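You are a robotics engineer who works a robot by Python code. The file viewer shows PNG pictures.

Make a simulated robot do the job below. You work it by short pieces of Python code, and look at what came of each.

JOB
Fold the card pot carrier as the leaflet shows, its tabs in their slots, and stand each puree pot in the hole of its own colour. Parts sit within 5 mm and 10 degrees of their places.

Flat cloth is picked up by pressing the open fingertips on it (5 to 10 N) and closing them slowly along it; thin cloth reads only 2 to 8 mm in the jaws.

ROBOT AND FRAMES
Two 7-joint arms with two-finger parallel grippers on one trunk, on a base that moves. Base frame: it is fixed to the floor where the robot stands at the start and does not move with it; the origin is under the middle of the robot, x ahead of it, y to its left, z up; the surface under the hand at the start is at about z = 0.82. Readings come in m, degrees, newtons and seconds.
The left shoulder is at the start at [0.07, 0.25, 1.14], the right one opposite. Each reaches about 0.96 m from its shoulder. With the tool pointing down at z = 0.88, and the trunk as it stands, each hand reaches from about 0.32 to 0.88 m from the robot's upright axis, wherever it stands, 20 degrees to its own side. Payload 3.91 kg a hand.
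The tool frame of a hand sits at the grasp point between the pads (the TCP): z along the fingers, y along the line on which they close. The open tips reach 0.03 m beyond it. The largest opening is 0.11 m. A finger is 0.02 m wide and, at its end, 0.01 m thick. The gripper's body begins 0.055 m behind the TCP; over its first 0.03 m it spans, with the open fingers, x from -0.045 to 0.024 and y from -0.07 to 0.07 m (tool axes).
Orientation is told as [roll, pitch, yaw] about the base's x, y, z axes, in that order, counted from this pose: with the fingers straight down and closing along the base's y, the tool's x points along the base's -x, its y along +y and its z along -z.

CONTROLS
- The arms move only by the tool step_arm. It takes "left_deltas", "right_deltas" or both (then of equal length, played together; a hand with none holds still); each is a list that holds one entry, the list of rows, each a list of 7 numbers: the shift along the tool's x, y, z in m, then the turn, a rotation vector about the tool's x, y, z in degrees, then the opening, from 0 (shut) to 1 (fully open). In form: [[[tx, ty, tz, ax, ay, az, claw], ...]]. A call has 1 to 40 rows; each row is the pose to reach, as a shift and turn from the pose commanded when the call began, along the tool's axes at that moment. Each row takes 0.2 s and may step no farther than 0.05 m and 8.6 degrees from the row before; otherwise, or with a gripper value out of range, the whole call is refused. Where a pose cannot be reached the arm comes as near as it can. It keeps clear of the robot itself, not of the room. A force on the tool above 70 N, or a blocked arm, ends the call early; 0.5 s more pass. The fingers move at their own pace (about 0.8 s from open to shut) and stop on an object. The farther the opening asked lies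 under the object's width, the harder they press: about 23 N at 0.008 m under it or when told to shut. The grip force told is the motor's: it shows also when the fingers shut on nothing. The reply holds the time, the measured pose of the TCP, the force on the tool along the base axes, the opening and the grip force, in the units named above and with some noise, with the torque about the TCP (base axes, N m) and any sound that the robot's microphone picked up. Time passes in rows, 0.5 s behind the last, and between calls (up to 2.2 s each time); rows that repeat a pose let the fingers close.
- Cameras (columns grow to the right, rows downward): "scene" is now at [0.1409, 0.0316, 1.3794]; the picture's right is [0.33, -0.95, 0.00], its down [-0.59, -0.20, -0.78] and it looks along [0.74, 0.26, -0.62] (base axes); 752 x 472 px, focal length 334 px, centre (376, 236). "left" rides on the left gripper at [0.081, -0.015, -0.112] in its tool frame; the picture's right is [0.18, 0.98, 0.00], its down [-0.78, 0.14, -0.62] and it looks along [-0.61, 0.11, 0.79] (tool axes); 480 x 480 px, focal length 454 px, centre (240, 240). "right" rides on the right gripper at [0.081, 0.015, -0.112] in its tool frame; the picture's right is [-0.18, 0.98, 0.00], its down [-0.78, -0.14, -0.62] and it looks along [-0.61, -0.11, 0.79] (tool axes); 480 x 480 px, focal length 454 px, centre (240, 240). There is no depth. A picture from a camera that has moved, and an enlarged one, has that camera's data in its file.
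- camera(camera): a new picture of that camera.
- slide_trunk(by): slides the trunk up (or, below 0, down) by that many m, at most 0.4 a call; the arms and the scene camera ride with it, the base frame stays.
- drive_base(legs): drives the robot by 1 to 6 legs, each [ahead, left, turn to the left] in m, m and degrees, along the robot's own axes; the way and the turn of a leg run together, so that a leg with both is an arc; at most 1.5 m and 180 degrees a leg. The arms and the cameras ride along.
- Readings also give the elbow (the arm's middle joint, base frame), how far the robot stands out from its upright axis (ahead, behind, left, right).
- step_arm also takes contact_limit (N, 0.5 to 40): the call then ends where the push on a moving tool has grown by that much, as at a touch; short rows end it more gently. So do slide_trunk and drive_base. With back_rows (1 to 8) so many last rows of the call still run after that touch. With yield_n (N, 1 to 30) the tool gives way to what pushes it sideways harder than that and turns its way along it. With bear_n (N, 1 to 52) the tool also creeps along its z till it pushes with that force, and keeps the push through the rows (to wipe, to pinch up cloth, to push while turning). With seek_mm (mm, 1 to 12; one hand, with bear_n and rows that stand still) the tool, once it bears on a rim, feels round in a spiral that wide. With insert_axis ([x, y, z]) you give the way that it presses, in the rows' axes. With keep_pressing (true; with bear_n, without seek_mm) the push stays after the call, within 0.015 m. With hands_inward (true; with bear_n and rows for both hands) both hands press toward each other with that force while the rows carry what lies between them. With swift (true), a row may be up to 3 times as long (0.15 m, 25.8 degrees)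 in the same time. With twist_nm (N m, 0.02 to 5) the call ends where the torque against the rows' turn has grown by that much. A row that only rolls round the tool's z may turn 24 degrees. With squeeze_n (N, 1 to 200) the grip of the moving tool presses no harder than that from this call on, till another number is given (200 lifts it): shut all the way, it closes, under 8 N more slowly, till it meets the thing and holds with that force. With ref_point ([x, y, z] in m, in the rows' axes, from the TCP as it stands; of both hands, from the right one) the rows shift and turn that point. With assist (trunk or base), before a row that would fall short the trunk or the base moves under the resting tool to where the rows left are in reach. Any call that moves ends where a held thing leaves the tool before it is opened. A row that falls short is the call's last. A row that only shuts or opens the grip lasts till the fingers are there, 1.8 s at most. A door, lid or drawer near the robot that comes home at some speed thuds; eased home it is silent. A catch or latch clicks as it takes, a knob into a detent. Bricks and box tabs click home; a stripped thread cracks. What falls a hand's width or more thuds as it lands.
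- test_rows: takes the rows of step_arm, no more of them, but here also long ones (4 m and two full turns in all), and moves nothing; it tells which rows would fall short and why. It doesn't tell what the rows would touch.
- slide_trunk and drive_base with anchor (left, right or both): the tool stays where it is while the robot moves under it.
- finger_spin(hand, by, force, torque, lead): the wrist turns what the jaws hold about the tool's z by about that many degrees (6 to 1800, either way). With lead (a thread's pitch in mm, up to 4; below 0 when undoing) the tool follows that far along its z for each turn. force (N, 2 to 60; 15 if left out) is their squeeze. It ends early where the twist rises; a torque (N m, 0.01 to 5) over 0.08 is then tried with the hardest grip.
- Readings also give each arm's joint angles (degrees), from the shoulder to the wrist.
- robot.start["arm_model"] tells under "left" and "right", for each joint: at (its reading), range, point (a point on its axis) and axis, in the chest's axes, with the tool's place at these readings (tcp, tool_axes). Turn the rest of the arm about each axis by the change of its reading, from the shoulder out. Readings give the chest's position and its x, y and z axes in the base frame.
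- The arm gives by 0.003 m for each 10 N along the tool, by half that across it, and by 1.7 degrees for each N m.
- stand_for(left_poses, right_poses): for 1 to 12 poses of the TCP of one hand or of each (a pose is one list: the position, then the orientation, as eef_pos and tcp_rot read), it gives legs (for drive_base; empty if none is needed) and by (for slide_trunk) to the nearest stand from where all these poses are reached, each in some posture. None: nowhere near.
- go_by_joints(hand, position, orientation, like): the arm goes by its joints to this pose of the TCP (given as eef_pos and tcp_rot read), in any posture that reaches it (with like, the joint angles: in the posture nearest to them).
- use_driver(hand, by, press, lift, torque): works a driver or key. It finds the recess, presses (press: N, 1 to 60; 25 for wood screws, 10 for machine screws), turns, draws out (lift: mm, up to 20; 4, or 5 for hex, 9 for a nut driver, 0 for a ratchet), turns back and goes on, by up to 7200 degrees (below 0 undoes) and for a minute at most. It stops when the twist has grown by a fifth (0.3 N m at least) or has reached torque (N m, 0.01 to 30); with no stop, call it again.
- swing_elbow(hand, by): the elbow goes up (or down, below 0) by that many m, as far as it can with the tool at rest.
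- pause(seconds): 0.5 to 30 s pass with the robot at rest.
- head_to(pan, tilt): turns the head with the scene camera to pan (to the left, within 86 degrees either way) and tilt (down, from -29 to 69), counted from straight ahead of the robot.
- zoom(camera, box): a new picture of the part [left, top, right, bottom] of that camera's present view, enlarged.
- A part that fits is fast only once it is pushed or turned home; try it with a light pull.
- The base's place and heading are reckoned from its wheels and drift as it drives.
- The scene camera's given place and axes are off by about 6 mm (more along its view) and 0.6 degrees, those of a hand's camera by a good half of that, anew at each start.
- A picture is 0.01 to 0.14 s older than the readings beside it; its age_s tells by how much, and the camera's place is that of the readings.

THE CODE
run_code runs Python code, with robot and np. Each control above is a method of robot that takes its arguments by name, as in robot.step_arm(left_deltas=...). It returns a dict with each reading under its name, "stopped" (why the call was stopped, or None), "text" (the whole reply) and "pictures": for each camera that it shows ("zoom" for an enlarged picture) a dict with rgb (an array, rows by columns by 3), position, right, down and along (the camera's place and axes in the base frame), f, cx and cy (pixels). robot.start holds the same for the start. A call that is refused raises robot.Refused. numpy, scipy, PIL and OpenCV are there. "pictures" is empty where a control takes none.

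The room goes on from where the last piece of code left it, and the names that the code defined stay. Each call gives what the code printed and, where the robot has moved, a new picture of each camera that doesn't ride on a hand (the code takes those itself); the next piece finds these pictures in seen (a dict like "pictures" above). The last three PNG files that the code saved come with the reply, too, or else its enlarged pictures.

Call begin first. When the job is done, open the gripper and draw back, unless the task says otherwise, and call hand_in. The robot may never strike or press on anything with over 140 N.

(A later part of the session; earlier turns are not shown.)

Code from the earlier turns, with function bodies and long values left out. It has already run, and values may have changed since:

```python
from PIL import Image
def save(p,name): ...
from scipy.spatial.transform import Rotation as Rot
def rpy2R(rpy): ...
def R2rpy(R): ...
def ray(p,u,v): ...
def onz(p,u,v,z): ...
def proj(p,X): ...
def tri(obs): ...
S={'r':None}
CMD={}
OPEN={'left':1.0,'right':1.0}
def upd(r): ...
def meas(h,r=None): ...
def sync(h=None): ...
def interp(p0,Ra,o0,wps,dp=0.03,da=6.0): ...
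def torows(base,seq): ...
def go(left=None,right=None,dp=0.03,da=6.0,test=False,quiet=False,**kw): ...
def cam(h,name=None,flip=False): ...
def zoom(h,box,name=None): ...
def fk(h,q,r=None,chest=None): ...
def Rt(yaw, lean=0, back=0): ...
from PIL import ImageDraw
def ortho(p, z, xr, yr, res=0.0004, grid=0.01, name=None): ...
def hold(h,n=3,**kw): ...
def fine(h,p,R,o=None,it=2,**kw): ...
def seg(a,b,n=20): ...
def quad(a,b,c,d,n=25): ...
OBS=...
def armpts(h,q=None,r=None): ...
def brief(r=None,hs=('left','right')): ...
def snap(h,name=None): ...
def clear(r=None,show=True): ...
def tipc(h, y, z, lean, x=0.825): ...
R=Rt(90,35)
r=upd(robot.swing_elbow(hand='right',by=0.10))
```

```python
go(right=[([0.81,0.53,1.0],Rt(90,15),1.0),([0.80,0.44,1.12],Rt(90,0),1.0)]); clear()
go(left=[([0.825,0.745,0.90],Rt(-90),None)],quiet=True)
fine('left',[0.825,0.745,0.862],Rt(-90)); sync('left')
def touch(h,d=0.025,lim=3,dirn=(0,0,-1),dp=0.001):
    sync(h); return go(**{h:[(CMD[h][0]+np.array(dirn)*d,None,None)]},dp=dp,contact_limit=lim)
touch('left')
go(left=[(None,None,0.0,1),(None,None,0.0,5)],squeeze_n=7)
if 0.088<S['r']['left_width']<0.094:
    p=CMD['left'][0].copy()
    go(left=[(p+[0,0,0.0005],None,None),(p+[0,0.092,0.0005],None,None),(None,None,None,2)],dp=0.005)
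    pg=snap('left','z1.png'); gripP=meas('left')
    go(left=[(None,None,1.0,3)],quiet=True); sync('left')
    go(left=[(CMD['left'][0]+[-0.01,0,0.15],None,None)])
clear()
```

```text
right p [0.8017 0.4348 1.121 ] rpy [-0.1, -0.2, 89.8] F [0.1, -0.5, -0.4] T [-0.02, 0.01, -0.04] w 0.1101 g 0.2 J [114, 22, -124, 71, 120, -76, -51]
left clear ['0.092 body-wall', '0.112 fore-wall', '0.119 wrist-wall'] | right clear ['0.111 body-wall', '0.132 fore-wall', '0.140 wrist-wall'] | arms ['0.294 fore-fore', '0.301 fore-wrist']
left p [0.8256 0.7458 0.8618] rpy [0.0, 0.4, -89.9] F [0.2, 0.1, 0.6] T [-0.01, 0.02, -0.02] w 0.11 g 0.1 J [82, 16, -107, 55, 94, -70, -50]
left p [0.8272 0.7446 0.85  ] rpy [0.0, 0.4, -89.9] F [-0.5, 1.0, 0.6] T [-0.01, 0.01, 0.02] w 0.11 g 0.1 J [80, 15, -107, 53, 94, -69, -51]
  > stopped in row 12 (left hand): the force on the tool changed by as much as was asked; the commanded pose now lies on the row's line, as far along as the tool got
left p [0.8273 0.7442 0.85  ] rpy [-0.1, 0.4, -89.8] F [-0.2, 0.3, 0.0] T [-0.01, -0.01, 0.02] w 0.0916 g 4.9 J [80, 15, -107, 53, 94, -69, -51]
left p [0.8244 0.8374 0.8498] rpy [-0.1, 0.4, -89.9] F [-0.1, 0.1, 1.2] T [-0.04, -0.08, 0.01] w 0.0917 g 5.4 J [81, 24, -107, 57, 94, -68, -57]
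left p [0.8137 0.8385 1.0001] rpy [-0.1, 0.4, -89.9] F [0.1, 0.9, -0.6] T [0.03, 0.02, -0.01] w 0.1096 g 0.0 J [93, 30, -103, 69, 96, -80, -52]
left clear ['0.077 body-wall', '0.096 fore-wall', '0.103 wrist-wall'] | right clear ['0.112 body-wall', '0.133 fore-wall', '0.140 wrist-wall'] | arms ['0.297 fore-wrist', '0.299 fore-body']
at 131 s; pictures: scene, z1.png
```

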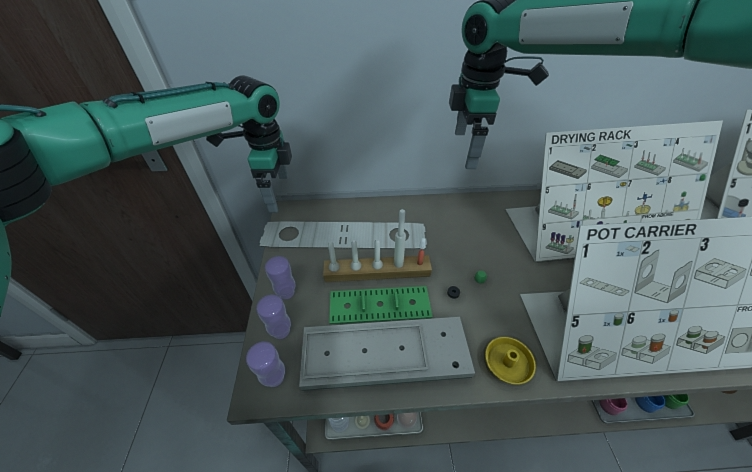

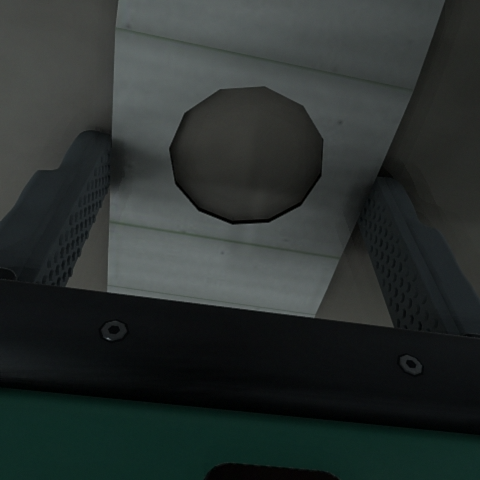

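```python
go(left=[([0.80,0.84,1.05],None,None)],quiet=True)
r=upd(robot.drive_base(legs=[[0.0,0.095,0]],contact_limit=15)); sync(); brief(); print(r['robot x, y, heading'],r['chest position'])
go(left=[([0.825,0.83,0.97],Rt(-90),None),(None,None,None,2)],right=[([0.825,0.56,1.0],Rt(90,10),None),(None,None,None,2)]); clear()
pl=snap('left'); pr=snap('right')
ortho(pl,0.822,(0.76,0.89),(0.60,0.92),res=0.0003,name='z1.png')
ortho(pr,0.822,(0.76,0.89),(0.50,0.82),res=0.0003,name='z2.png')
```

```text
left p [0.7992 0.9364 1.05  ] rpy [-0.1, 0.4, -89.9] F [0.3, -0.9, 0.4] T [-0.02, 0.0, 0.0] w 0.1096 g 0.1 J [98, 33, -104, 74, 99, -83, -50]
right p [0.8008 0.5282 1.121 ] rpy [-0.1, -0.2, 89.8] F [0.4, 1.0, 0.5] T [-0.01, 0.0, 0.02] w 0.1101 g 0.1 J [115, 22, -124, 71, 120, -76, -51]
[0.0837, 0.7014, -0.1] [0.0876, 0.7035, 1.2418]
left p [0.8243 0.8277 0.9688] rpy [0.1, 0.1, -90.0] F [0.1, 0.3, -0.2] T [-0.03, 0.02, 0.01] w 0.1096 g 0.2 J [90, 18, -104, 62, 97, -77, -47]
right p [0.8234 0.5619 1.    ] rpy [0.1, -9.9, 89.7] F [0.0, 0.9, 1.0] T [-0.04, -0.02, 0.0] w 0.1101 g 0.0 J [101, 20, -121, 64, 121, -65, -56]
left clear ['0.067 body-wall', '0.087 fore-wall', '0.094 wrist-wall'] | right clear ['0.072 body-tallpeg', '0.081 body-wall', '0.102 fore-wall'] | arms ['0.181 fore-wrist', '0.182 wrist-body']
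at 136 s; pictures: scene, z1.png, z2.png
```

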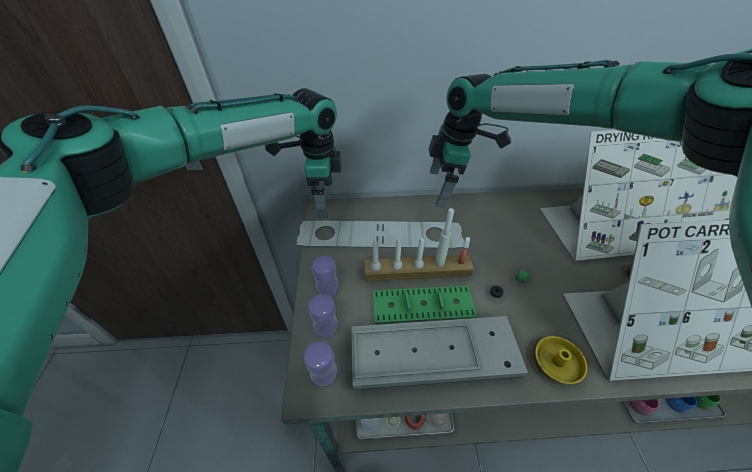

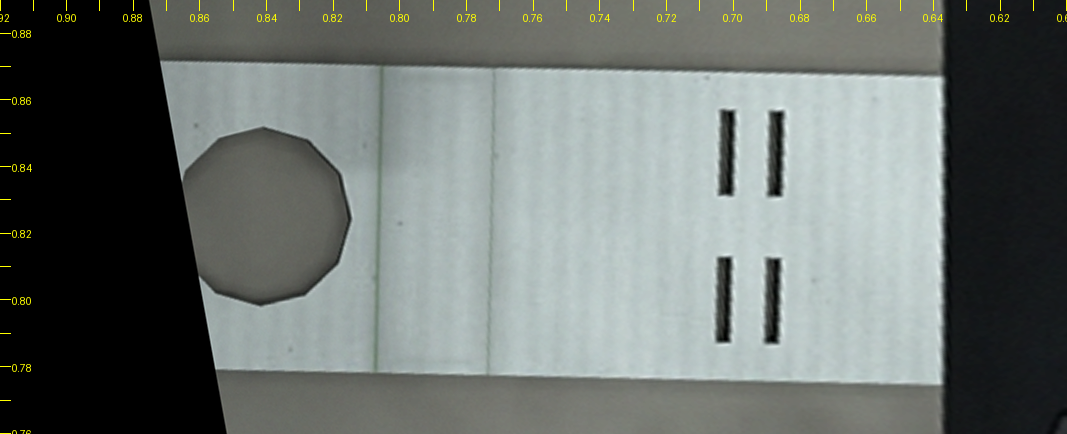

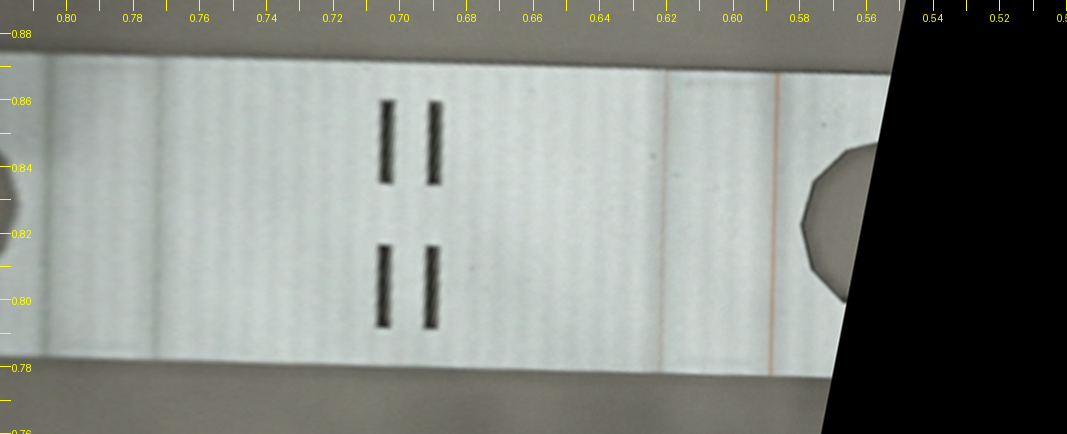

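```python
CARD={'c':np.array([0.8235,0.696,0.821]),'psi':-1.2}
B1,LW,LT,LF,LTAB,WID=0.0765,0.0337,0.0695,0.0325,0.0033,0.092
def Rc(): return Rot.from_euler('z',CARD['psi'],degrees=True).as_matrix()
def cp(y,h,x=0): return CARD['c']+Rc()@np.array([x,y,h])
def toc(P): return Rc().T@(np.array(P)-CARD['c'])
def cR(hand,lean): return Rc()@Rt(-90 if hand=='left' else 90,lean)
def tip(hand,y,h,lean,depth=0.0,x=0):
    R=cR(hand,lean); return cp(y,h,x)-(0.03-depth)*R[:,2],R
def link(sg,t1,t2,t3=0):
    P=[np.array([sg*B1,0.])]; a=0
    for t,L in ((t1,LW),(t2,LT),(t3,LF),(0,LTAB)):
        a+=np.radians(t); P.append(P[-1]+L*np.array([sg*np.cos(a),np.sin(a)]))
    return P
def topT(sg,t1,t2):
    P=link(sg,t1,t2); return cp(*P[1]),Rc()@Rot.from_euler('x',sg*(t1+t2),degrees=True).as_matrix()
def follow(hand,sg,path,step=3.0):
    p0,R0_=CMD[hand]; o0,A0=topT(sg,*path[0]); W=[]
    for a,b in zip(path[:-1],path[1:]):
        a=np.array(a,float);b=np.array(b,float); n=int(np.ceil(max(abs(b-a).max(),abs((b-a).sum()))/step))
        for i in range(1,n+1):
            o,A=topT(sg,*(a+(b-a)*i/n)); M=A@A0.T; W.append((o+M@(p0-o0),M@R0_,None))
    return W
def overlay(p,angL=None,angR=None,name=None,scale=1,bright=1.4):
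    im=Image.fromarray(np.clip(np.asarray(p['rgb'])*bright,0,255).astype('uint8'))
    if scale!=1: im=im.resize((im.width*scale,im.height*scale),Image.BICUBIC)
    d=ImageDraw.Draw(im)
    def L(a,b,col): d.line([*(proj(p,a)*scale),*(proj(p,b)*scale)],fill=col)
    for x in (-WID/2,WID/2): L(cp(-B1,0,x),cp(B1,0,x),(255,255,0))
    for sg,ang in ((1,angL),(-1,angR)):
        for xa,xb in ((0.0095,0.035),(-0.035,-0.0095)): L(cp(sg*0.0073,0.001,xa),cp(sg*0.0073,0.001,xb),(0,255,255))
        if ang is None: continue
        P=link(sg,*ang); ws=[WID/2]*3+[WID/2-0.003]
        for i in range(4):
            L(cp(*P[i],-ws[i]),cp(*P[i],ws[i]),(255,0,255))
            if i<3:
                for k in (-1,1): L(cp(*P[i],k*ws[i]),cp(*P[i+1],k*ws[i+1]),(255,0,0))
    if name: im.save(name)
    return im
def press(h,N=8):
    return go(**{h:[(None,None,None,8)]},bear_n=N,keep_pressing=True)
p,R=tip('right',-0.042,0.04,33)
go(right=[(p,R,0.5)]); clear()
p,R=tip('right',-0.042,0.014,33); fine('right',p,R); clear()
touch('right',lim=4); press('right',9); clear()
p,R=tip('left',0.150,0.03,0); go(left=[(p,R,1.0)],quiet=True)
p,R=tip('left',0.150,0.010,0); fine('left',p,R); touch('left'); brief(); clear()
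overlay(zoom('scene',[270,150,510,300]),(0,0,0),(0,0,0),'z1.png'); snap('left','z2.png')
```

```text
right p [0.8219 0.6409 0.8874] rpy [0.1, -32.9, 88.5] F [1.1, -0.9, 0.1] T [-0.02, -0.03, -0.03] w 0.055 g 0.0 J [81, 19, -108, 56, 128, -51, -68]
left clear ['0.067 body-wall', '0.087 fore-wall', '0.094 wrist-wall'] | right clear ['0.050 fore-tallpeg', '0.052 body-tallpeg', '0.054 body-pegs'] | arms ['0.152 body-body', '0.158 body-wrist']
right p [0.8221 0.6376 0.86  ] rpy [-0.2, -33.1, 89.1] F [0.7, -0.7, 0.1] T [0.01, 0.0, -0.01] w 0.055 g 0.1 J [78, 18, -107, 53, 127, -50, -71]
left clear ['0.067 body-wall', '0.087 fore-wall', '0.094 wrist-wall'] | right clear ['0.039 fore-tallpeg', '0.048 fore-leaf1', '0.052 body-tallpeg'] | arms ['0.170 body-body', '0.172 body-wrist']
right p [0.8232 0.6368 0.8538] rpy [-0.1, -33.1, 89.0] F [-0.4, 0.1, 0.7] T [0.0, 0.06, 0.0] w 0.055 g 0.2 J [78, 18, -106, 53, 127, -51, -72]
  > stopped in row 9 (right hand): the force on the tool changed by as much as was asked; the commanded pose now lies on the row's line, as far along as the tool got
right p [0.8241 0.6364 0.8534] rpy [-0.2, -33.1, 89.1] F [0.5, -2.3, 9.9] T [0.0, 0.13, 0.04] w 0.0547 g 0.1 J [77, 18, -106, 52, 126, -51, -72]
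left clear ['0.068 body-wall', '0.087 fore-wall', '0.094 wrist-wall'] | right clear ['0.036 fore-tallpeg', '0.047 fore-leaf1', '0.052 body-tallpeg'] | arms ['0.172 body-body', '0.173 body-wrist']
left p [0.8292 0.8466 0.8622] rpy [-0.3, 0.0, -91.2] F [0.5, -0.4, 0.2] T [-0.01, 0.03, 0.01] w 0.1096 g 0.1 J [80, 16, -105, 53, 94, -70, -54]
left p [0.8291 0.8482 0.8505] rpy [-0.3, 0.0, -91.2] F [0.9, 0.0, 0.1] T [-0.01, 0.03, -0.01] w 0.1096 g 0.1 J [79, 15, -105, 51, 93, -70, -55]
  > stopped in row 16 (left hand): the force on the tool changed by as much as was asked; the commanded pose now lies on the row's line, as far along as the tool got
left p [0.8291 0.8482 0.8505] rpy [-0.3, 0.0, -91.2] F [0.9, 0.0, 0.1] T [-0.01, 0.03, -0.01] w 0.1096 g 0.1 J [79, 15, -105, 51, 93, -70, -55]
right p [0.8241 0.6366 0.8534] rpy [-0.2, -33.1, 89.1] F [0.4, -2.4, 8.9] T [0.0, 0.12, 0.02] w 0.0547 g 0.0 J [77, 18, -106, 52, 126, -51, -72]
  > stopped in row 16 (left hand): the force on the tool changed by as much as was asked; the commanded pose now lies on the row's line, as far along as the tool got
left clear ['0.060 body-wall', '0.079 fore-wall', '0.085 body-table'] | right clear ['0.035 fore-tallpeg', '0.047 fore-leaf1', '0.051 body-tallpeg'] | arms ['0.159 wrist-body', '0.160 body-body']
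at 150 s; pictures: scene, z1.png, z2.png
```

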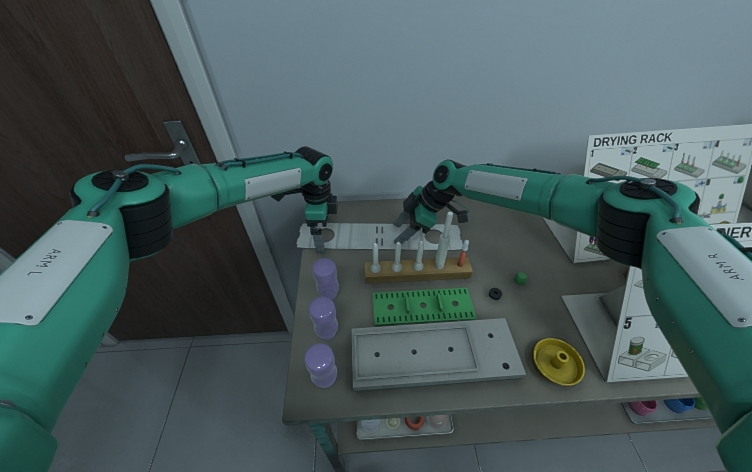

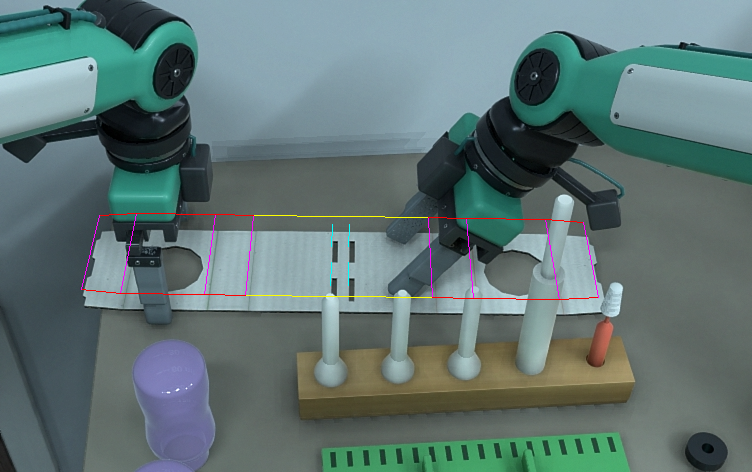

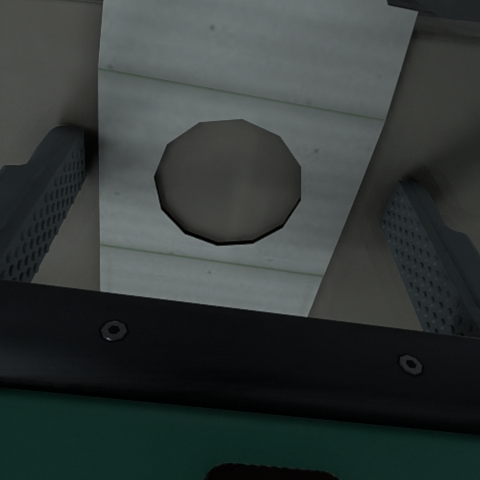

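```python
from scipy.optimize import least_squares
pzs=robot.zoom(camera='scene',box=[270,150,510,300])['pictures']['zoom']
pts=[(cp(B1,0.001,WID/2),(253,232)),(cp(B1,0.001,-WID/2),(246,309)),(cp(-B1,0.001,-WID/2),(434,312)),(cp(0.2122,0.001,-0.043),(84,305)),(cp(-0.2122,0.001,-0.043),(603,313)),
(cp(0.0073,0.001,0.022),(335,251)),(cp(-0.0073,0.001,0.022),(352,251)),(cp(0.0073,0.001,-0.022),(334,289)),(cp(-0.0073,0.001,-0.022),(351,290))]
def corr(p,v):
    M=np.array([p['right'],p['down'],p['along']]).T; q=dict(p)
    q['position']=np.array(p['position'])+M@v[:3]; M2=M@Rot.from_rotvec(v[3:]).as_matrix()
    q['right'],q['down'],q['along']=M2.T; return q
def res(v): return np.concatenate([np.concatenate([proj(corr(pzs,v),X)-uv for X,uv in pts]),v[:3]/0.008,v[3:]/0.012])
sol=least_squares(res,np.zeros(6)); VS=sol.x; print(VS,np.round(sol.fun,1))
def szoom(box=(270,130,510,280)): return corr(robot.zoom(camera='scene',box=list(box))['pictures']['zoom'],VS)
CARD['c'][0]=0.8225
go(left=[(CMD['left'][0]+[-0.0038,0,0],None,None)],quiet=True)
go(left=[(None,None,0.0,1),(None,None,0.0,4)],squeeze_n=10)
sync('left'); G0=CMD['left']; print(toc(G0[0]))
if 0.088<S['r']['left_width']<0.094:
    go(left=follow('left',1,[(0,0),(20,0)],step=2)); hold('left',4); brief(); clear()
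overlay(szoom(),(20,0,0),(0,0,0),'z1.png'); snap('left','z2.png'); snap('right','z3.png')
```

```text
[ 0.0017 -0.0002  0.0034  0.0148 -0.0039  0.001 ] [ 2.6 -1.8  1.6  1.2  1.3  0.8 -1.2  0.  -0.9 -0.6 -0.9  0.1 -1.   0.3
 -1.   0.3 -0.5 -0.4  0.2 -0.   0.4  1.2 -0.3  0.1]
left p [0.8269 0.8488 0.8496] rpy [0.0, 0.0, -91.3] F [2.3, 1.5, 2.4] T [0.01, -0.36, -0.07] w 0.0913 g 8.1 J [79, 16, -105, 53, 93, -69, -54]
[0.0012 0.1529 0.0286]
left p [0.8265 0.8365 0.8722] rpy [0.0, 20.2, -91.1] F [1.2, 1.8, -1.8] T [0.06, -0.32, -0.01] w 0.0913 g 8.5 J [83, 7, -112, 48, 85, -81, -46]
left p [0.826  0.8363 0.8719] rpy [0.0, 20.4, -91.0] F [0.3, 3.3, -1.5] T [0.14, -0.35, 0.03] w 0.0913 g 8.1 J [83, 7, -112, 48, 85, -81, -46]
left p [0.826  0.8363 0.8719] rpy [0.0, 20.4, -91.0] F [0.3, 3.3, -1.5] T [0.14, -0.35, 0.03] w 0.0913 g 8.1 J [83, 7, -112, 48, 85, -81, -46]
right p [0.8225 0.6378 0.8538] rpy [-0.2, -33.1, 89.1] F [-0.8, -1.7, 9.0] T [-0.01, 0.14, 0.07] w 0.0547 g 0.0 J [77, 17, -106, 52, 126, -51, -72]
left clear ['0.068 body-wall', '0.081 body-pegs', '0.085 body-purple'] | right clear ['0.035 fore-tallpeg', '0.048 fore-leaf1', '0.052 body-tallpeg'] | arms ['0.110 fore-wrist', '0.110 wrist-body']
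at 157 s; pictures: scene, z1.png, z2.png, z3.png
```

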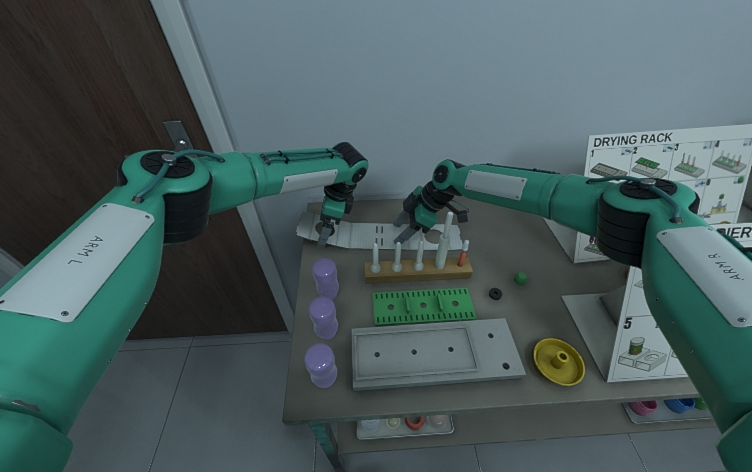

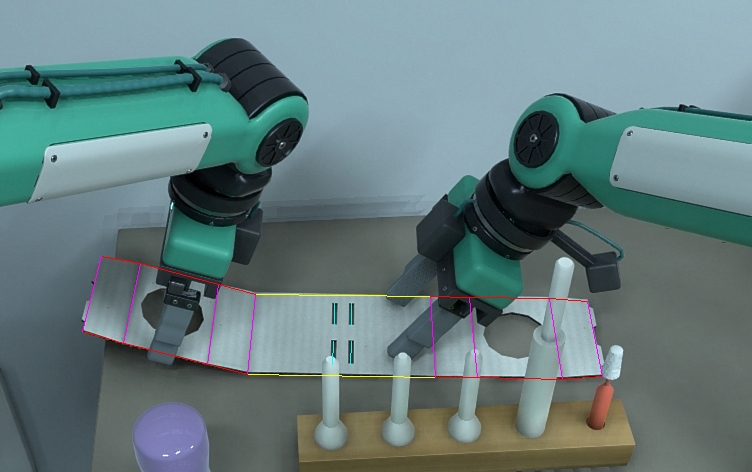

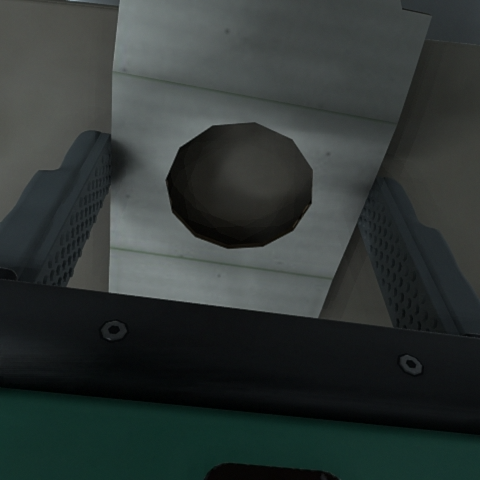

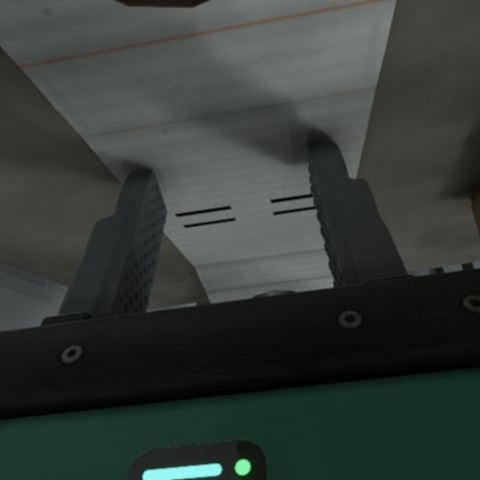

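```python
go(left=follow('left',1,[(20,0),(34,0)],step=2)); m=clear()
if m>0.03:
    go(left=follow('left',1,[(34,0),(43,0)],step=2)); clear()
hold('left',4); brief()
overlay(szoom(),(43,0,0),(0,0,0),'z1.png')
go(left=[(None,None,1.0,4)]); hold('left',4,quiet=True)
overlay(szoom(),(20,0,0),(0,0,0),'z2.png'); snap('left','z3.png')
```

```text
left p [0.8263 0.8216 0.8864] rpy [-0.1, 34.2, -91.3] F [0.1, 1.7, -0.4] T [0.13, -0.05, -0.03] w 0.0913 g 8.6 J [82, -2, -118, 40, 81, -89, -45]
left clear ['0.064 body-pegs', '0.069 body-wall', '0.090 body-purple'] | right clear ['0.036 fore-tallpeg', '0.050 fore-leaf1', '0.052 body-tallpeg'] | arms ['0.060 fore-wrist', '0.065 fore-body']
left p [0.8253 0.8086 0.8937] rpy [-0.2, 43.3, -91.1] F [0.4, 1.6, -0.7] T [0.06, -0.03, -0.02] w 0.0913 g 8.7 J [80, -9, -122, 31, 78, -95, -47]
left clear ['0.057 body-pegs', '0.071 body-wall', '0.090 body-table'] | right clear ['0.036 fore-tallpeg', '0.049 fore-leaf1', '0.052 body-tallpeg'] | arms ['0.024 fore-wrist', '0.030 fore-fore']
left p [0.8253 0.8086 0.8937] rpy [-0.2, 43.2, -91.1] F [0.5, 2.1, 0.7] T [0.07, -0.08, -0.03] w 0.0913 g 8.6 J [80, -9, -122, 31, 78, -95, -47]
left p [0.8253 0.8086 0.8937] rpy [-0.2, 43.2, -91.1] F [0.5, 2.1, 0.7] T [0.07, -0.08, -0.03] w 0.0913 g 8.6 J [80, -9, -122, 31, 78, -95, -47]
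right p [0.8224 0.6376 0.8535] rpy [-0.2, -33.3, 89.3] F [1.2, -0.8, 9.7] T [0.05, 0.09, 0.04] w 0.0547 g 0.1 J [77, 17, -106, 52, 126, -51, -72]
left p [0.8249 0.8102 0.8938] rpy [-0.2, 43.3, -91.1] F [0.3, 0.5, -0.1] T [0.01, 0.02, -0.02] w 0.1102 g 0.0 J [80, -9, -122, 31, 78, -95, -47]
at 164 s; pictures: scene, z1.png, z2.png, z3.png
```

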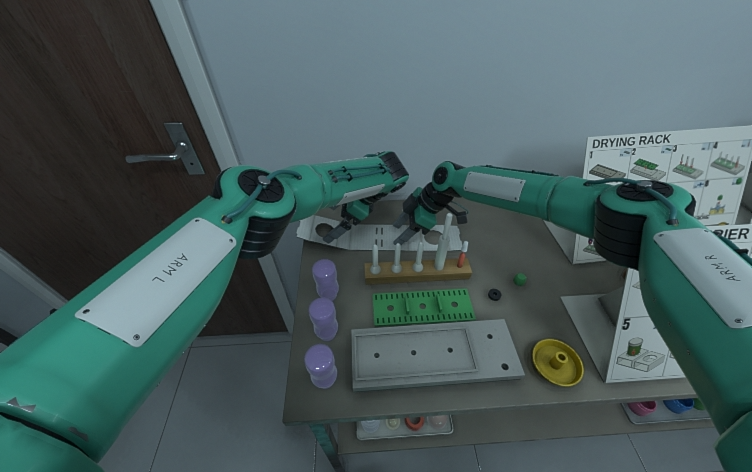

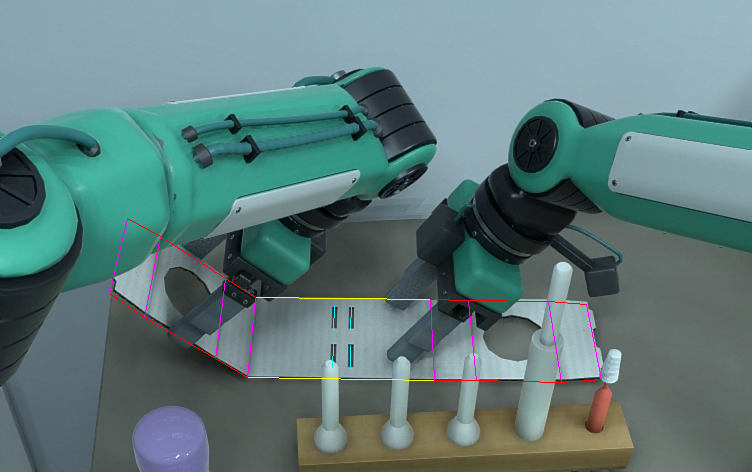

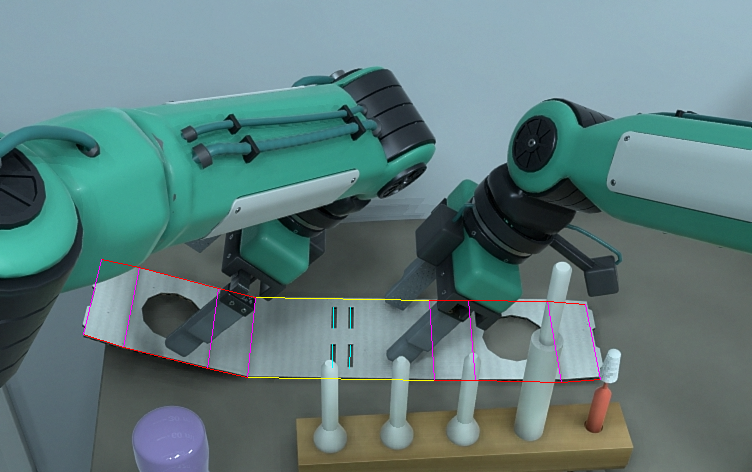

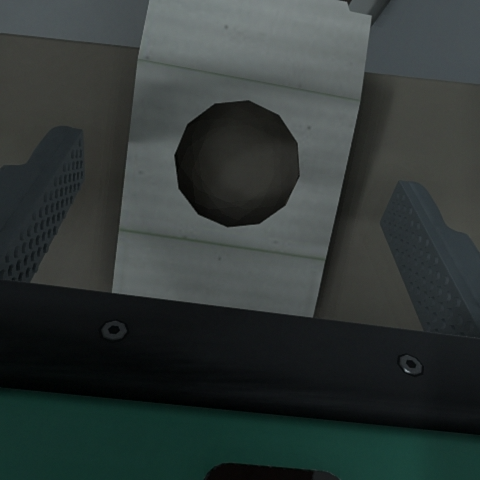

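```python
sync('left')
p,R=tip('left',0.13,0.10,10); go(left=[(CMD['left'][0]+[0,0.01,0.03],None,None),(p,R,None)]); clear()
sync('right')
p,R=tip('right',-0.06,0.04,25); p2,R2=tip('right',-0.150,0.04,0)
go(right=[(CMD['right'][0]+[0,0,0.02],None,None),(p,R,None),(p2,R2,1.0)]); clear()
p,R=tip('left',0.05,0.05,-28); go(left=[(p,R,0.5)]); clear()
p,R=tip('left',0.05,0.014,-28); fine('left',p,R)
touch('left',lim=4); press('left',9); clear()
p,R=tip('right',-0.150,0.010,0); fine('right',p,R); touch('right'); clear()
overlay(szoom(),(19,0,0),(0,0,0),'z1.png'); pr=snap('right'); overlay(pr,(19,0,0),(0,0,0),'z2.png',scale=2)
```

```text
left p [0.827  0.8231 0.9505] rpy [0.0, 10.0, -91.5] F [-0.5, 0.4, 0.6] T [-0.03, 0.01, 0.0] w 0.1102 g 0.0 J [88, 13, -107, 57, 91, -81, -46]
left clear ['0.065 body-wall', '0.086 fore-wall', '0.093 wrist-wall'] | right clear ['0.036 fore-tallpeg', '0.048 fore-leaf1', '0.052 upper-leaf1'] | arms ['0.144 body-body', '0.147 body-wrist']
right p [0.8183 0.5467 0.8881] rpy [-0.2, 0.4, 88.5] F [0.3, 0.3, 0.3] T [0.02, 0.01, 0.07] w 0.11 g 0.1 J [91, 16, -124, 60, 109, -62, -50]
left clear ['0.067 body-wall', '0.087 fore-wall', '0.094 wrist-wall'] | right clear ['0.048 body-tallpeg', '0.061 body-pegs', '0.070 fore-tallpeg'] | arms ['0.133 fore-fore', '0.141 wrist-fore']
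left p [0.825  0.7599 0.8971] rpy [0.0, -28.1, -91.4] F [-0.4, 0.3, -0.2] T [-0.01, -0.01, 0.0] w 0.0699 g 0.1 J [74, 18, -90, 55, 106, -62, -62]
left clear ['0.066 body-wall', '0.082 fore-wall', '0.084 body-pegs'] | right clear ['0.048 body-tallpeg', '0.062 body-pegs', '0.070 fore-tallpeg'] | arms ['0.155 body-wrist', '0.159 body-body']
left p [0.824  0.7588 0.8596] rpy [0.1, -28.1, -91.0] F [-0.8, -0.5, 0.5] T [0.0, -0.02, 0.02] w 0.0551 g 0.1 J [71, 16, -89, 51, 104, -60, -64]
left p [0.8238 0.7582 0.8554] rpy [0.0, -28.1, -91.0] F [1.1, 0.0, 2.0] T [0.01, 0.0, 0.01] w 0.055 g 0.0 J [71, 16, -89, 51, 104, -60, -65]
  > stopped in row 9 (left hand): the force on the tool changed by as much as was asked; the commanded pose now lies on the row's line, as far along as the tool got
left p [0.824  0.7578 0.8551] rpy [0.0, -28.1, -91.0] F [0.1, 2.8, 9.7] T [0.04, 0.08, -0.01] w 0.055 g 0.1 J [70, 16, -89, 50, 104, -60, -65]
left clear ['0.068 body-wall', '0.071 body-pegs', '0.075 body-table'] | right clear ['0.048 body-tallpeg', '0.061 body-pegs', '0.069 fore-tallpeg'] | arms ['0.157 body-body', '0.162 body-wrist']
right p [0.8177 0.5455 0.86  ] rpy [0.3, -0.1, 88.7] F [1.5, 0.4, 0.6] T [0.0, -0.01, 0.02] w 0.11 g 0.1 J [88, 15, -123, 56, 109, -61, -52]
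right p [0.8182 0.5462 0.8518] rpy [0.3, -0.1, 88.7] F [0.4, 0.8, 0.3] T [0.04, 0.02, -0.01] w 0.11 g 0.0 J [86, 15, -123, 55, 108, -61, -52]
  > stopped in row 12 (right hand): the force on the tool changed by as much as was asked; the commanded pose now lies on the row's line, as far along as the tool got
left clear ['0.068 body-wall', '0.071 body-pegs', '0.076 body-table'] | right clear ['0.047 fore-tallpeg', '0.050 body-tallpeg', '0.057 body-pegs'] | arms ['0.154 body-wrist', '0.156 body-body']
at 181 s; pictures: scene, z1.png, z2.png
```

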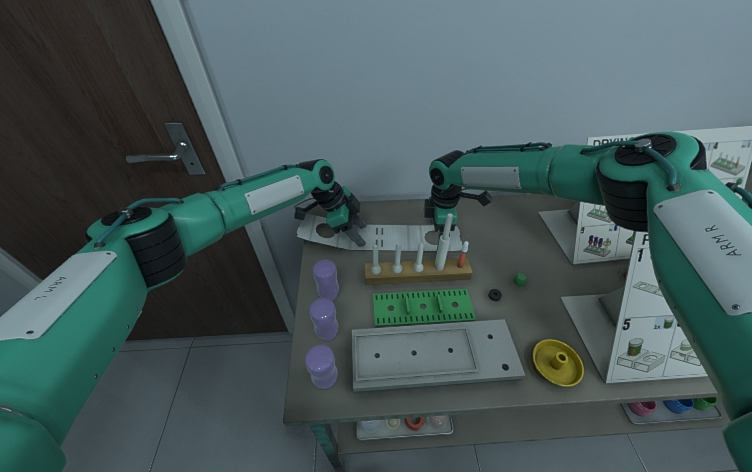

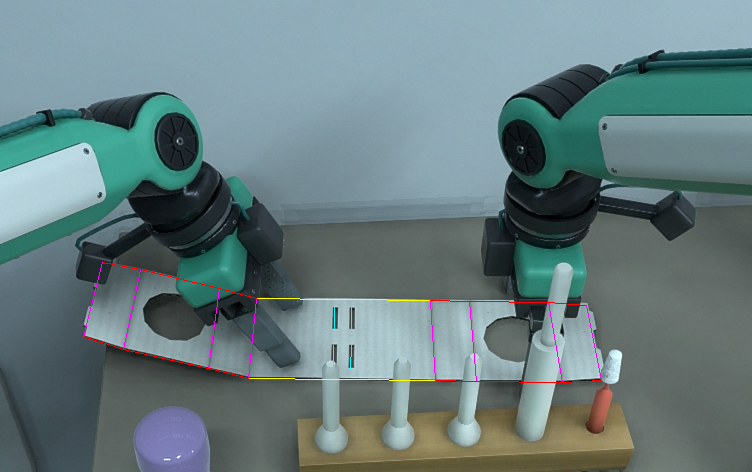

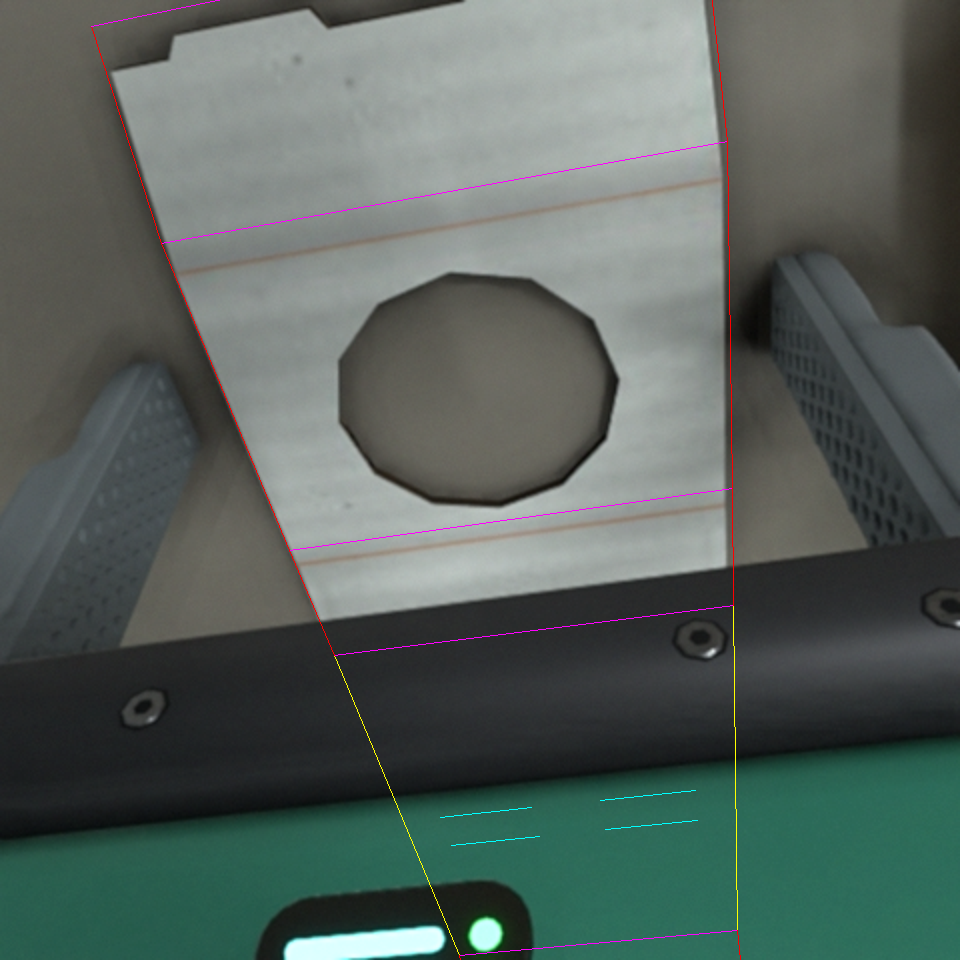

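```python
CARD['c']=np.array([0.8225,0.6975,0.822])
go(right=[(None,None,0.0,1),(None,None,0.0,4)],squeeze_n=10)
sync('right')
if 0.088<S['r']['right_width']<0.094:
    go(right=follow('right',-1,[(0,0),(20,0)],step=2)); clear()
    go(right=follow('right',-1,[(20,0),(33,0)],step=2)); m=clear()
    if m>0.03:
        go(right=follow('right',-1,[(33,0),(42,0)],step=2)); clear()
hold('right',3); brief()
overlay(szoom(),(19,0,0),(42,0,0),'z1.png'); snap('right','z2.png')
```

```text
right p [0.8177 0.5457 0.852 ] rpy [0.0, 0.0, 88.6] F [0.2, -0.9, -0.3] T [-0.01, -0.02, 0.01] w 0.0912 g 8.8 J [87, 15, -123, 56, 108, -60, -52]
right p [0.818  0.558  0.8742] rpy [0.1, 20.2, 88.8] F [0.0, -2.2, -0.9] T [-0.04, 0.03, 0.02] w 0.0912 g 8.6 J [88, 6, -124, 51, 96, -76, -43]
left clear ['0.068 body-wall', '0.071 body-pegs', '0.076 body-table'] | right clear ['0.043 fore-tallpeg', '0.049 body-tallpeg', '0.050 body-pegs'] | arms ['0.103 wrist-fore', '0.107 body-wrist']
right p [0.8188 0.5731 0.8859] rpy [0.2, 33.3, 88.9] F [0.6, -5.0, 0.5] T [-0.18, 0.04, 0.1] w 0.0912 g 8.4 J [85, -1, -125, 43, 89, -87, -42]
left clear ['0.068 body-wall', '0.071 body-pegs', '0.075 body-table'] | right clear ['0.047 fore-tallpeg', '0.055 body-pegs', '0.062 body-tallpeg'] | arms ['0.054 wrist-fore', '0.057 fore-fore']
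right p [0.8208 0.584  0.8928] rpy [0.2, 42.3, 88.9] F [0.7, -3.6, 1.0] T [-0.12, 0.01, 0.04] w 0.0912 g 8.6 J [83, -7, -126, 35, 84, -94, -44]
left clear ['0.068 body-wall', '0.071 body-pegs', '0.077 body-table'] | right clear ['0.053 body-pegs', '0.055 fore-tallpeg', '0.076 body-tallpeg'] | arms ['0.017 wrist-fore', '0.020 fore-fore']
right p [0.8207 0.584  0.8928] rpy [0.2, 42.2, 88.9] F [0.8, -3.6, 0.9] T [-0.12, 0.0, -0.03] w 0.0912 g 8.2 J [83, -7, -126, 35, 84, -94, -44]
left p [0.8244 0.7578 0.8535] rpy [0.0, -28.1, -90.9] F [0.8, 1.8, 8.5] T [0.07, 0.11, 0.05] w 0.055 g 0.1 J [71, 16, -89, 51, 104, -60, -64]
right p [0.8207 0.584  0.8928] rpy [0.2, 42.2, 88.9] F [0.8, -3.6, 0.9] T [-0.12, 0.0, -0.03] w 0.0912 g 8.2 J [83, -7, -126, 35, 84, -94, -44]
at 189 s; pictures: scene, z1.png, z2.png
```

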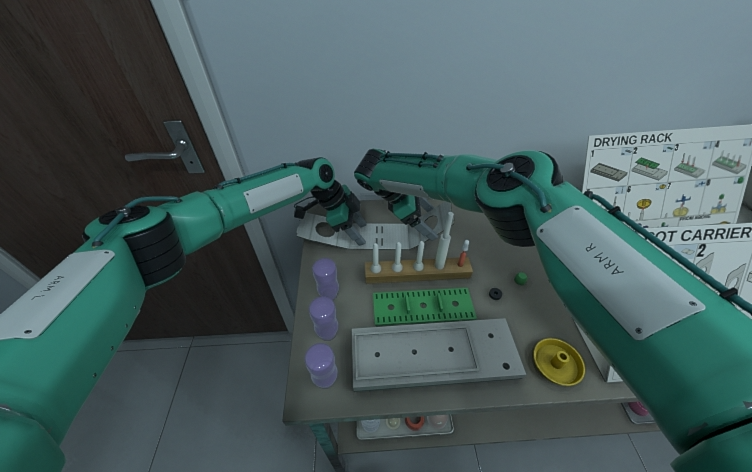

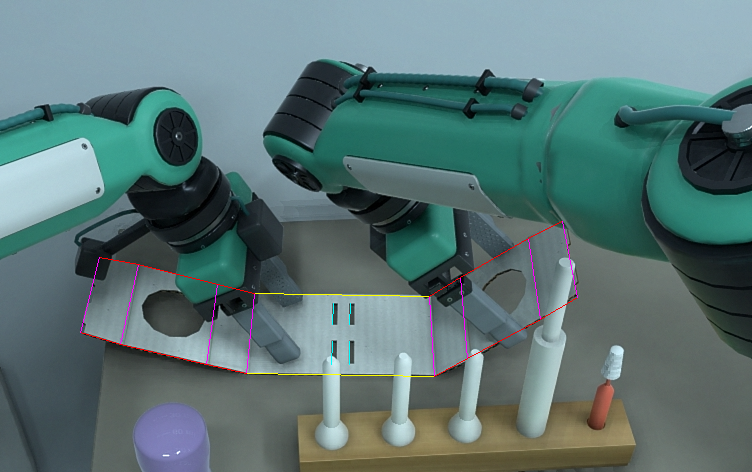

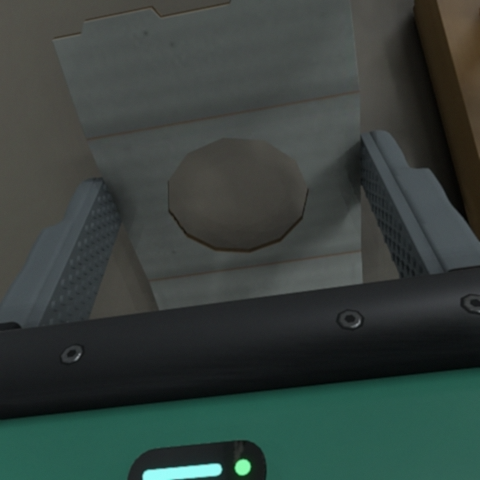

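```python
def gg(h,wps,thr=0.018,chunk=3,dp=0.012,da=4.0,**kw):
    seq=interp(*CMD[h],OPEN[h],wps,dp,da); m0=clear(show=False)
    for i in range(0,len(seq),chunk):
        r=go(**{h:seq[i:i+chunk]},quiet=True,dp=0.05,da=8.5,**kw); m=clear(show=False)
        if r['stopped'] or 'out of reach' in r['text'] or (m<thr and m<m0):
            print('guard stop at',i,len(seq)); brief(hs=[h]); clear(); return False
        m0=m
    brief(hs=[h]); clear(); return True
def ontop(hand,sg,t1,t2,r2,lean,depth=0.008):
    P=link(sg,t1,t2); q=P[1]+(P[2]-P[1])*r2/LT
    return tip(hand,q[0],q[1],lean,depth)
CARD['c']=np.array([0.8225,0.6970,0.8225])
go(right=[(None,None,1.0,4)],quiet=True); sync('right')
p,R=ontop('right',-1,18,0,48,22); 
p,R=ontop('right',-1,18,0,0.048,22)
gg('right',[(p,R,None)])
print(S['r']['right_elbow'],S['r']['chest position'])
overlay(szoom(),(19,0,0),(18,0,0),'z1.png'); overlay(snap('right'),(19,0,0),(18,0,0),'z2.png')
```

```text
guard stop at 15 17
right p [0.8186 0.5324 0.8689] rpy [0.0, -22.4, 88.9] F [-0.3, -0.8, 0.3] T [0.02, 0.01, 0.01] w 0.1101 g 0.2 J [76, 27, -96, 59, 107, -61, -65]
left clear ['0.068 body-wall', '0.071 body-pegs', '0.076 body-table'] | right clear ['0.008 fore-leaf1', '0.049 body-pegs', '0.051 body-tallpeg'] | arms ['0.197 body-body', '0.208 wrist-body']
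[0.5076, 0.2873, 1.1598] [0.0876, 0.7027, 1.2486]
at 198 s; pictures: scene, z1.png, z2.png
```

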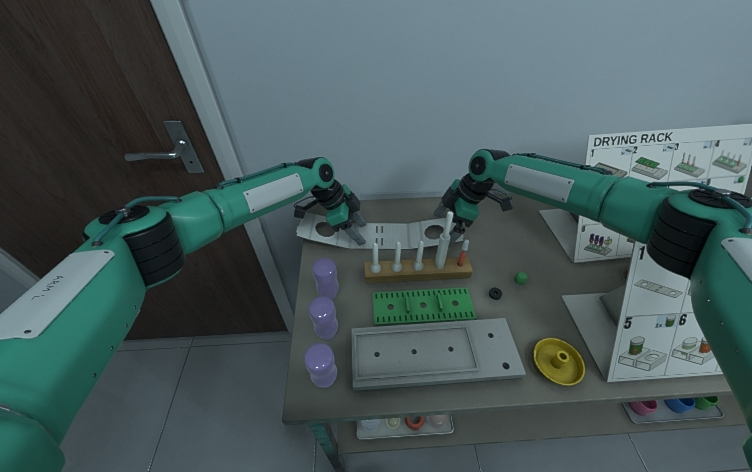

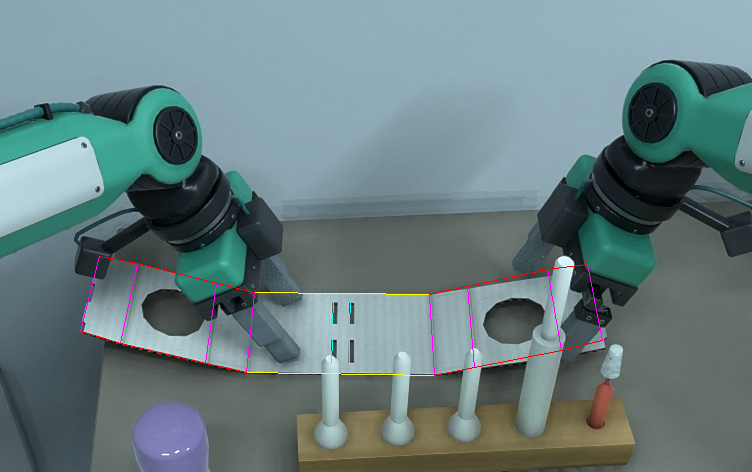

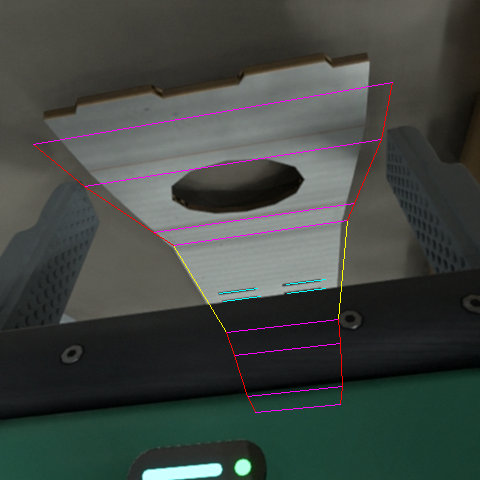

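```python
def corner(sg,ang,i,k):
    P=link(sg,*ang); return cp(*P[i],k*(WID/2-(0.003 if i>=3 else 0)))
def fitang(sg,obs,a0,free=(0,1,2),prior=0.05):
    a0=np.array(a0,float)
    def f(v):
        a=a0.copy(); a[list(free)]=v
        return np.concatenate([proj(p,corner(sg,a,i,k))-uv for p,i,k,uv in obs]+[prior*(v-a0[list(free)])])
    s=least_squares(f,a0[list(free)]); a=a0.copy(); a[list(free)]=s.x
    print('angles',np.round(a,1),'res',np.round(s.fun,1)); return a
pr=snap('right'); ps=szoom()
fitang(-1,[(pr,3,1,(44,113)),(pr,3,-1,(369,56)),(ps,3,-1,(607,349))],(14,0,0),free=(0,))
r=upd(robot.swing_elbow(hand='right',by=0.09)); sync('right'); brief(); print(r['right_elbow']); clear()
```

```text
angles [14.5  0.   0. ] res [-10.2   0.8  16.8  -5.2  -3.2  -2.1   0. ]
left p [0.8244 0.7561 0.8531] rpy [0.0, -28.1, -91.0] F [0.2, 1.7, 8.3] T [-0.01, 0.06, 0.0] w 0.055 g 0.0 J [71, 16, -89, 51, 104, -60, -65]
right p [0.8177 0.5327 0.8684] rpy [0.0, -22.4, 89.0] F [-0.1, 0.6, -0.9] T [0.02, 0.03, 0.0] w 0.1101 g 0.2 J [86, 24, -119, 59, 128, -52, -70]
[0.5226, 0.3024, 1.2152]
left clear ['0.067 body-wall', '0.072 body-pegs', '0.076 body-table'] | right clear ['0.047 fore-leaf1', '0.049 body-pegs', '0.051 body-tallpeg'] | arms ['0.196 body-body', '0.208 wrist-body']
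at 199 s; pictures: scene, 205_zoom.png
```

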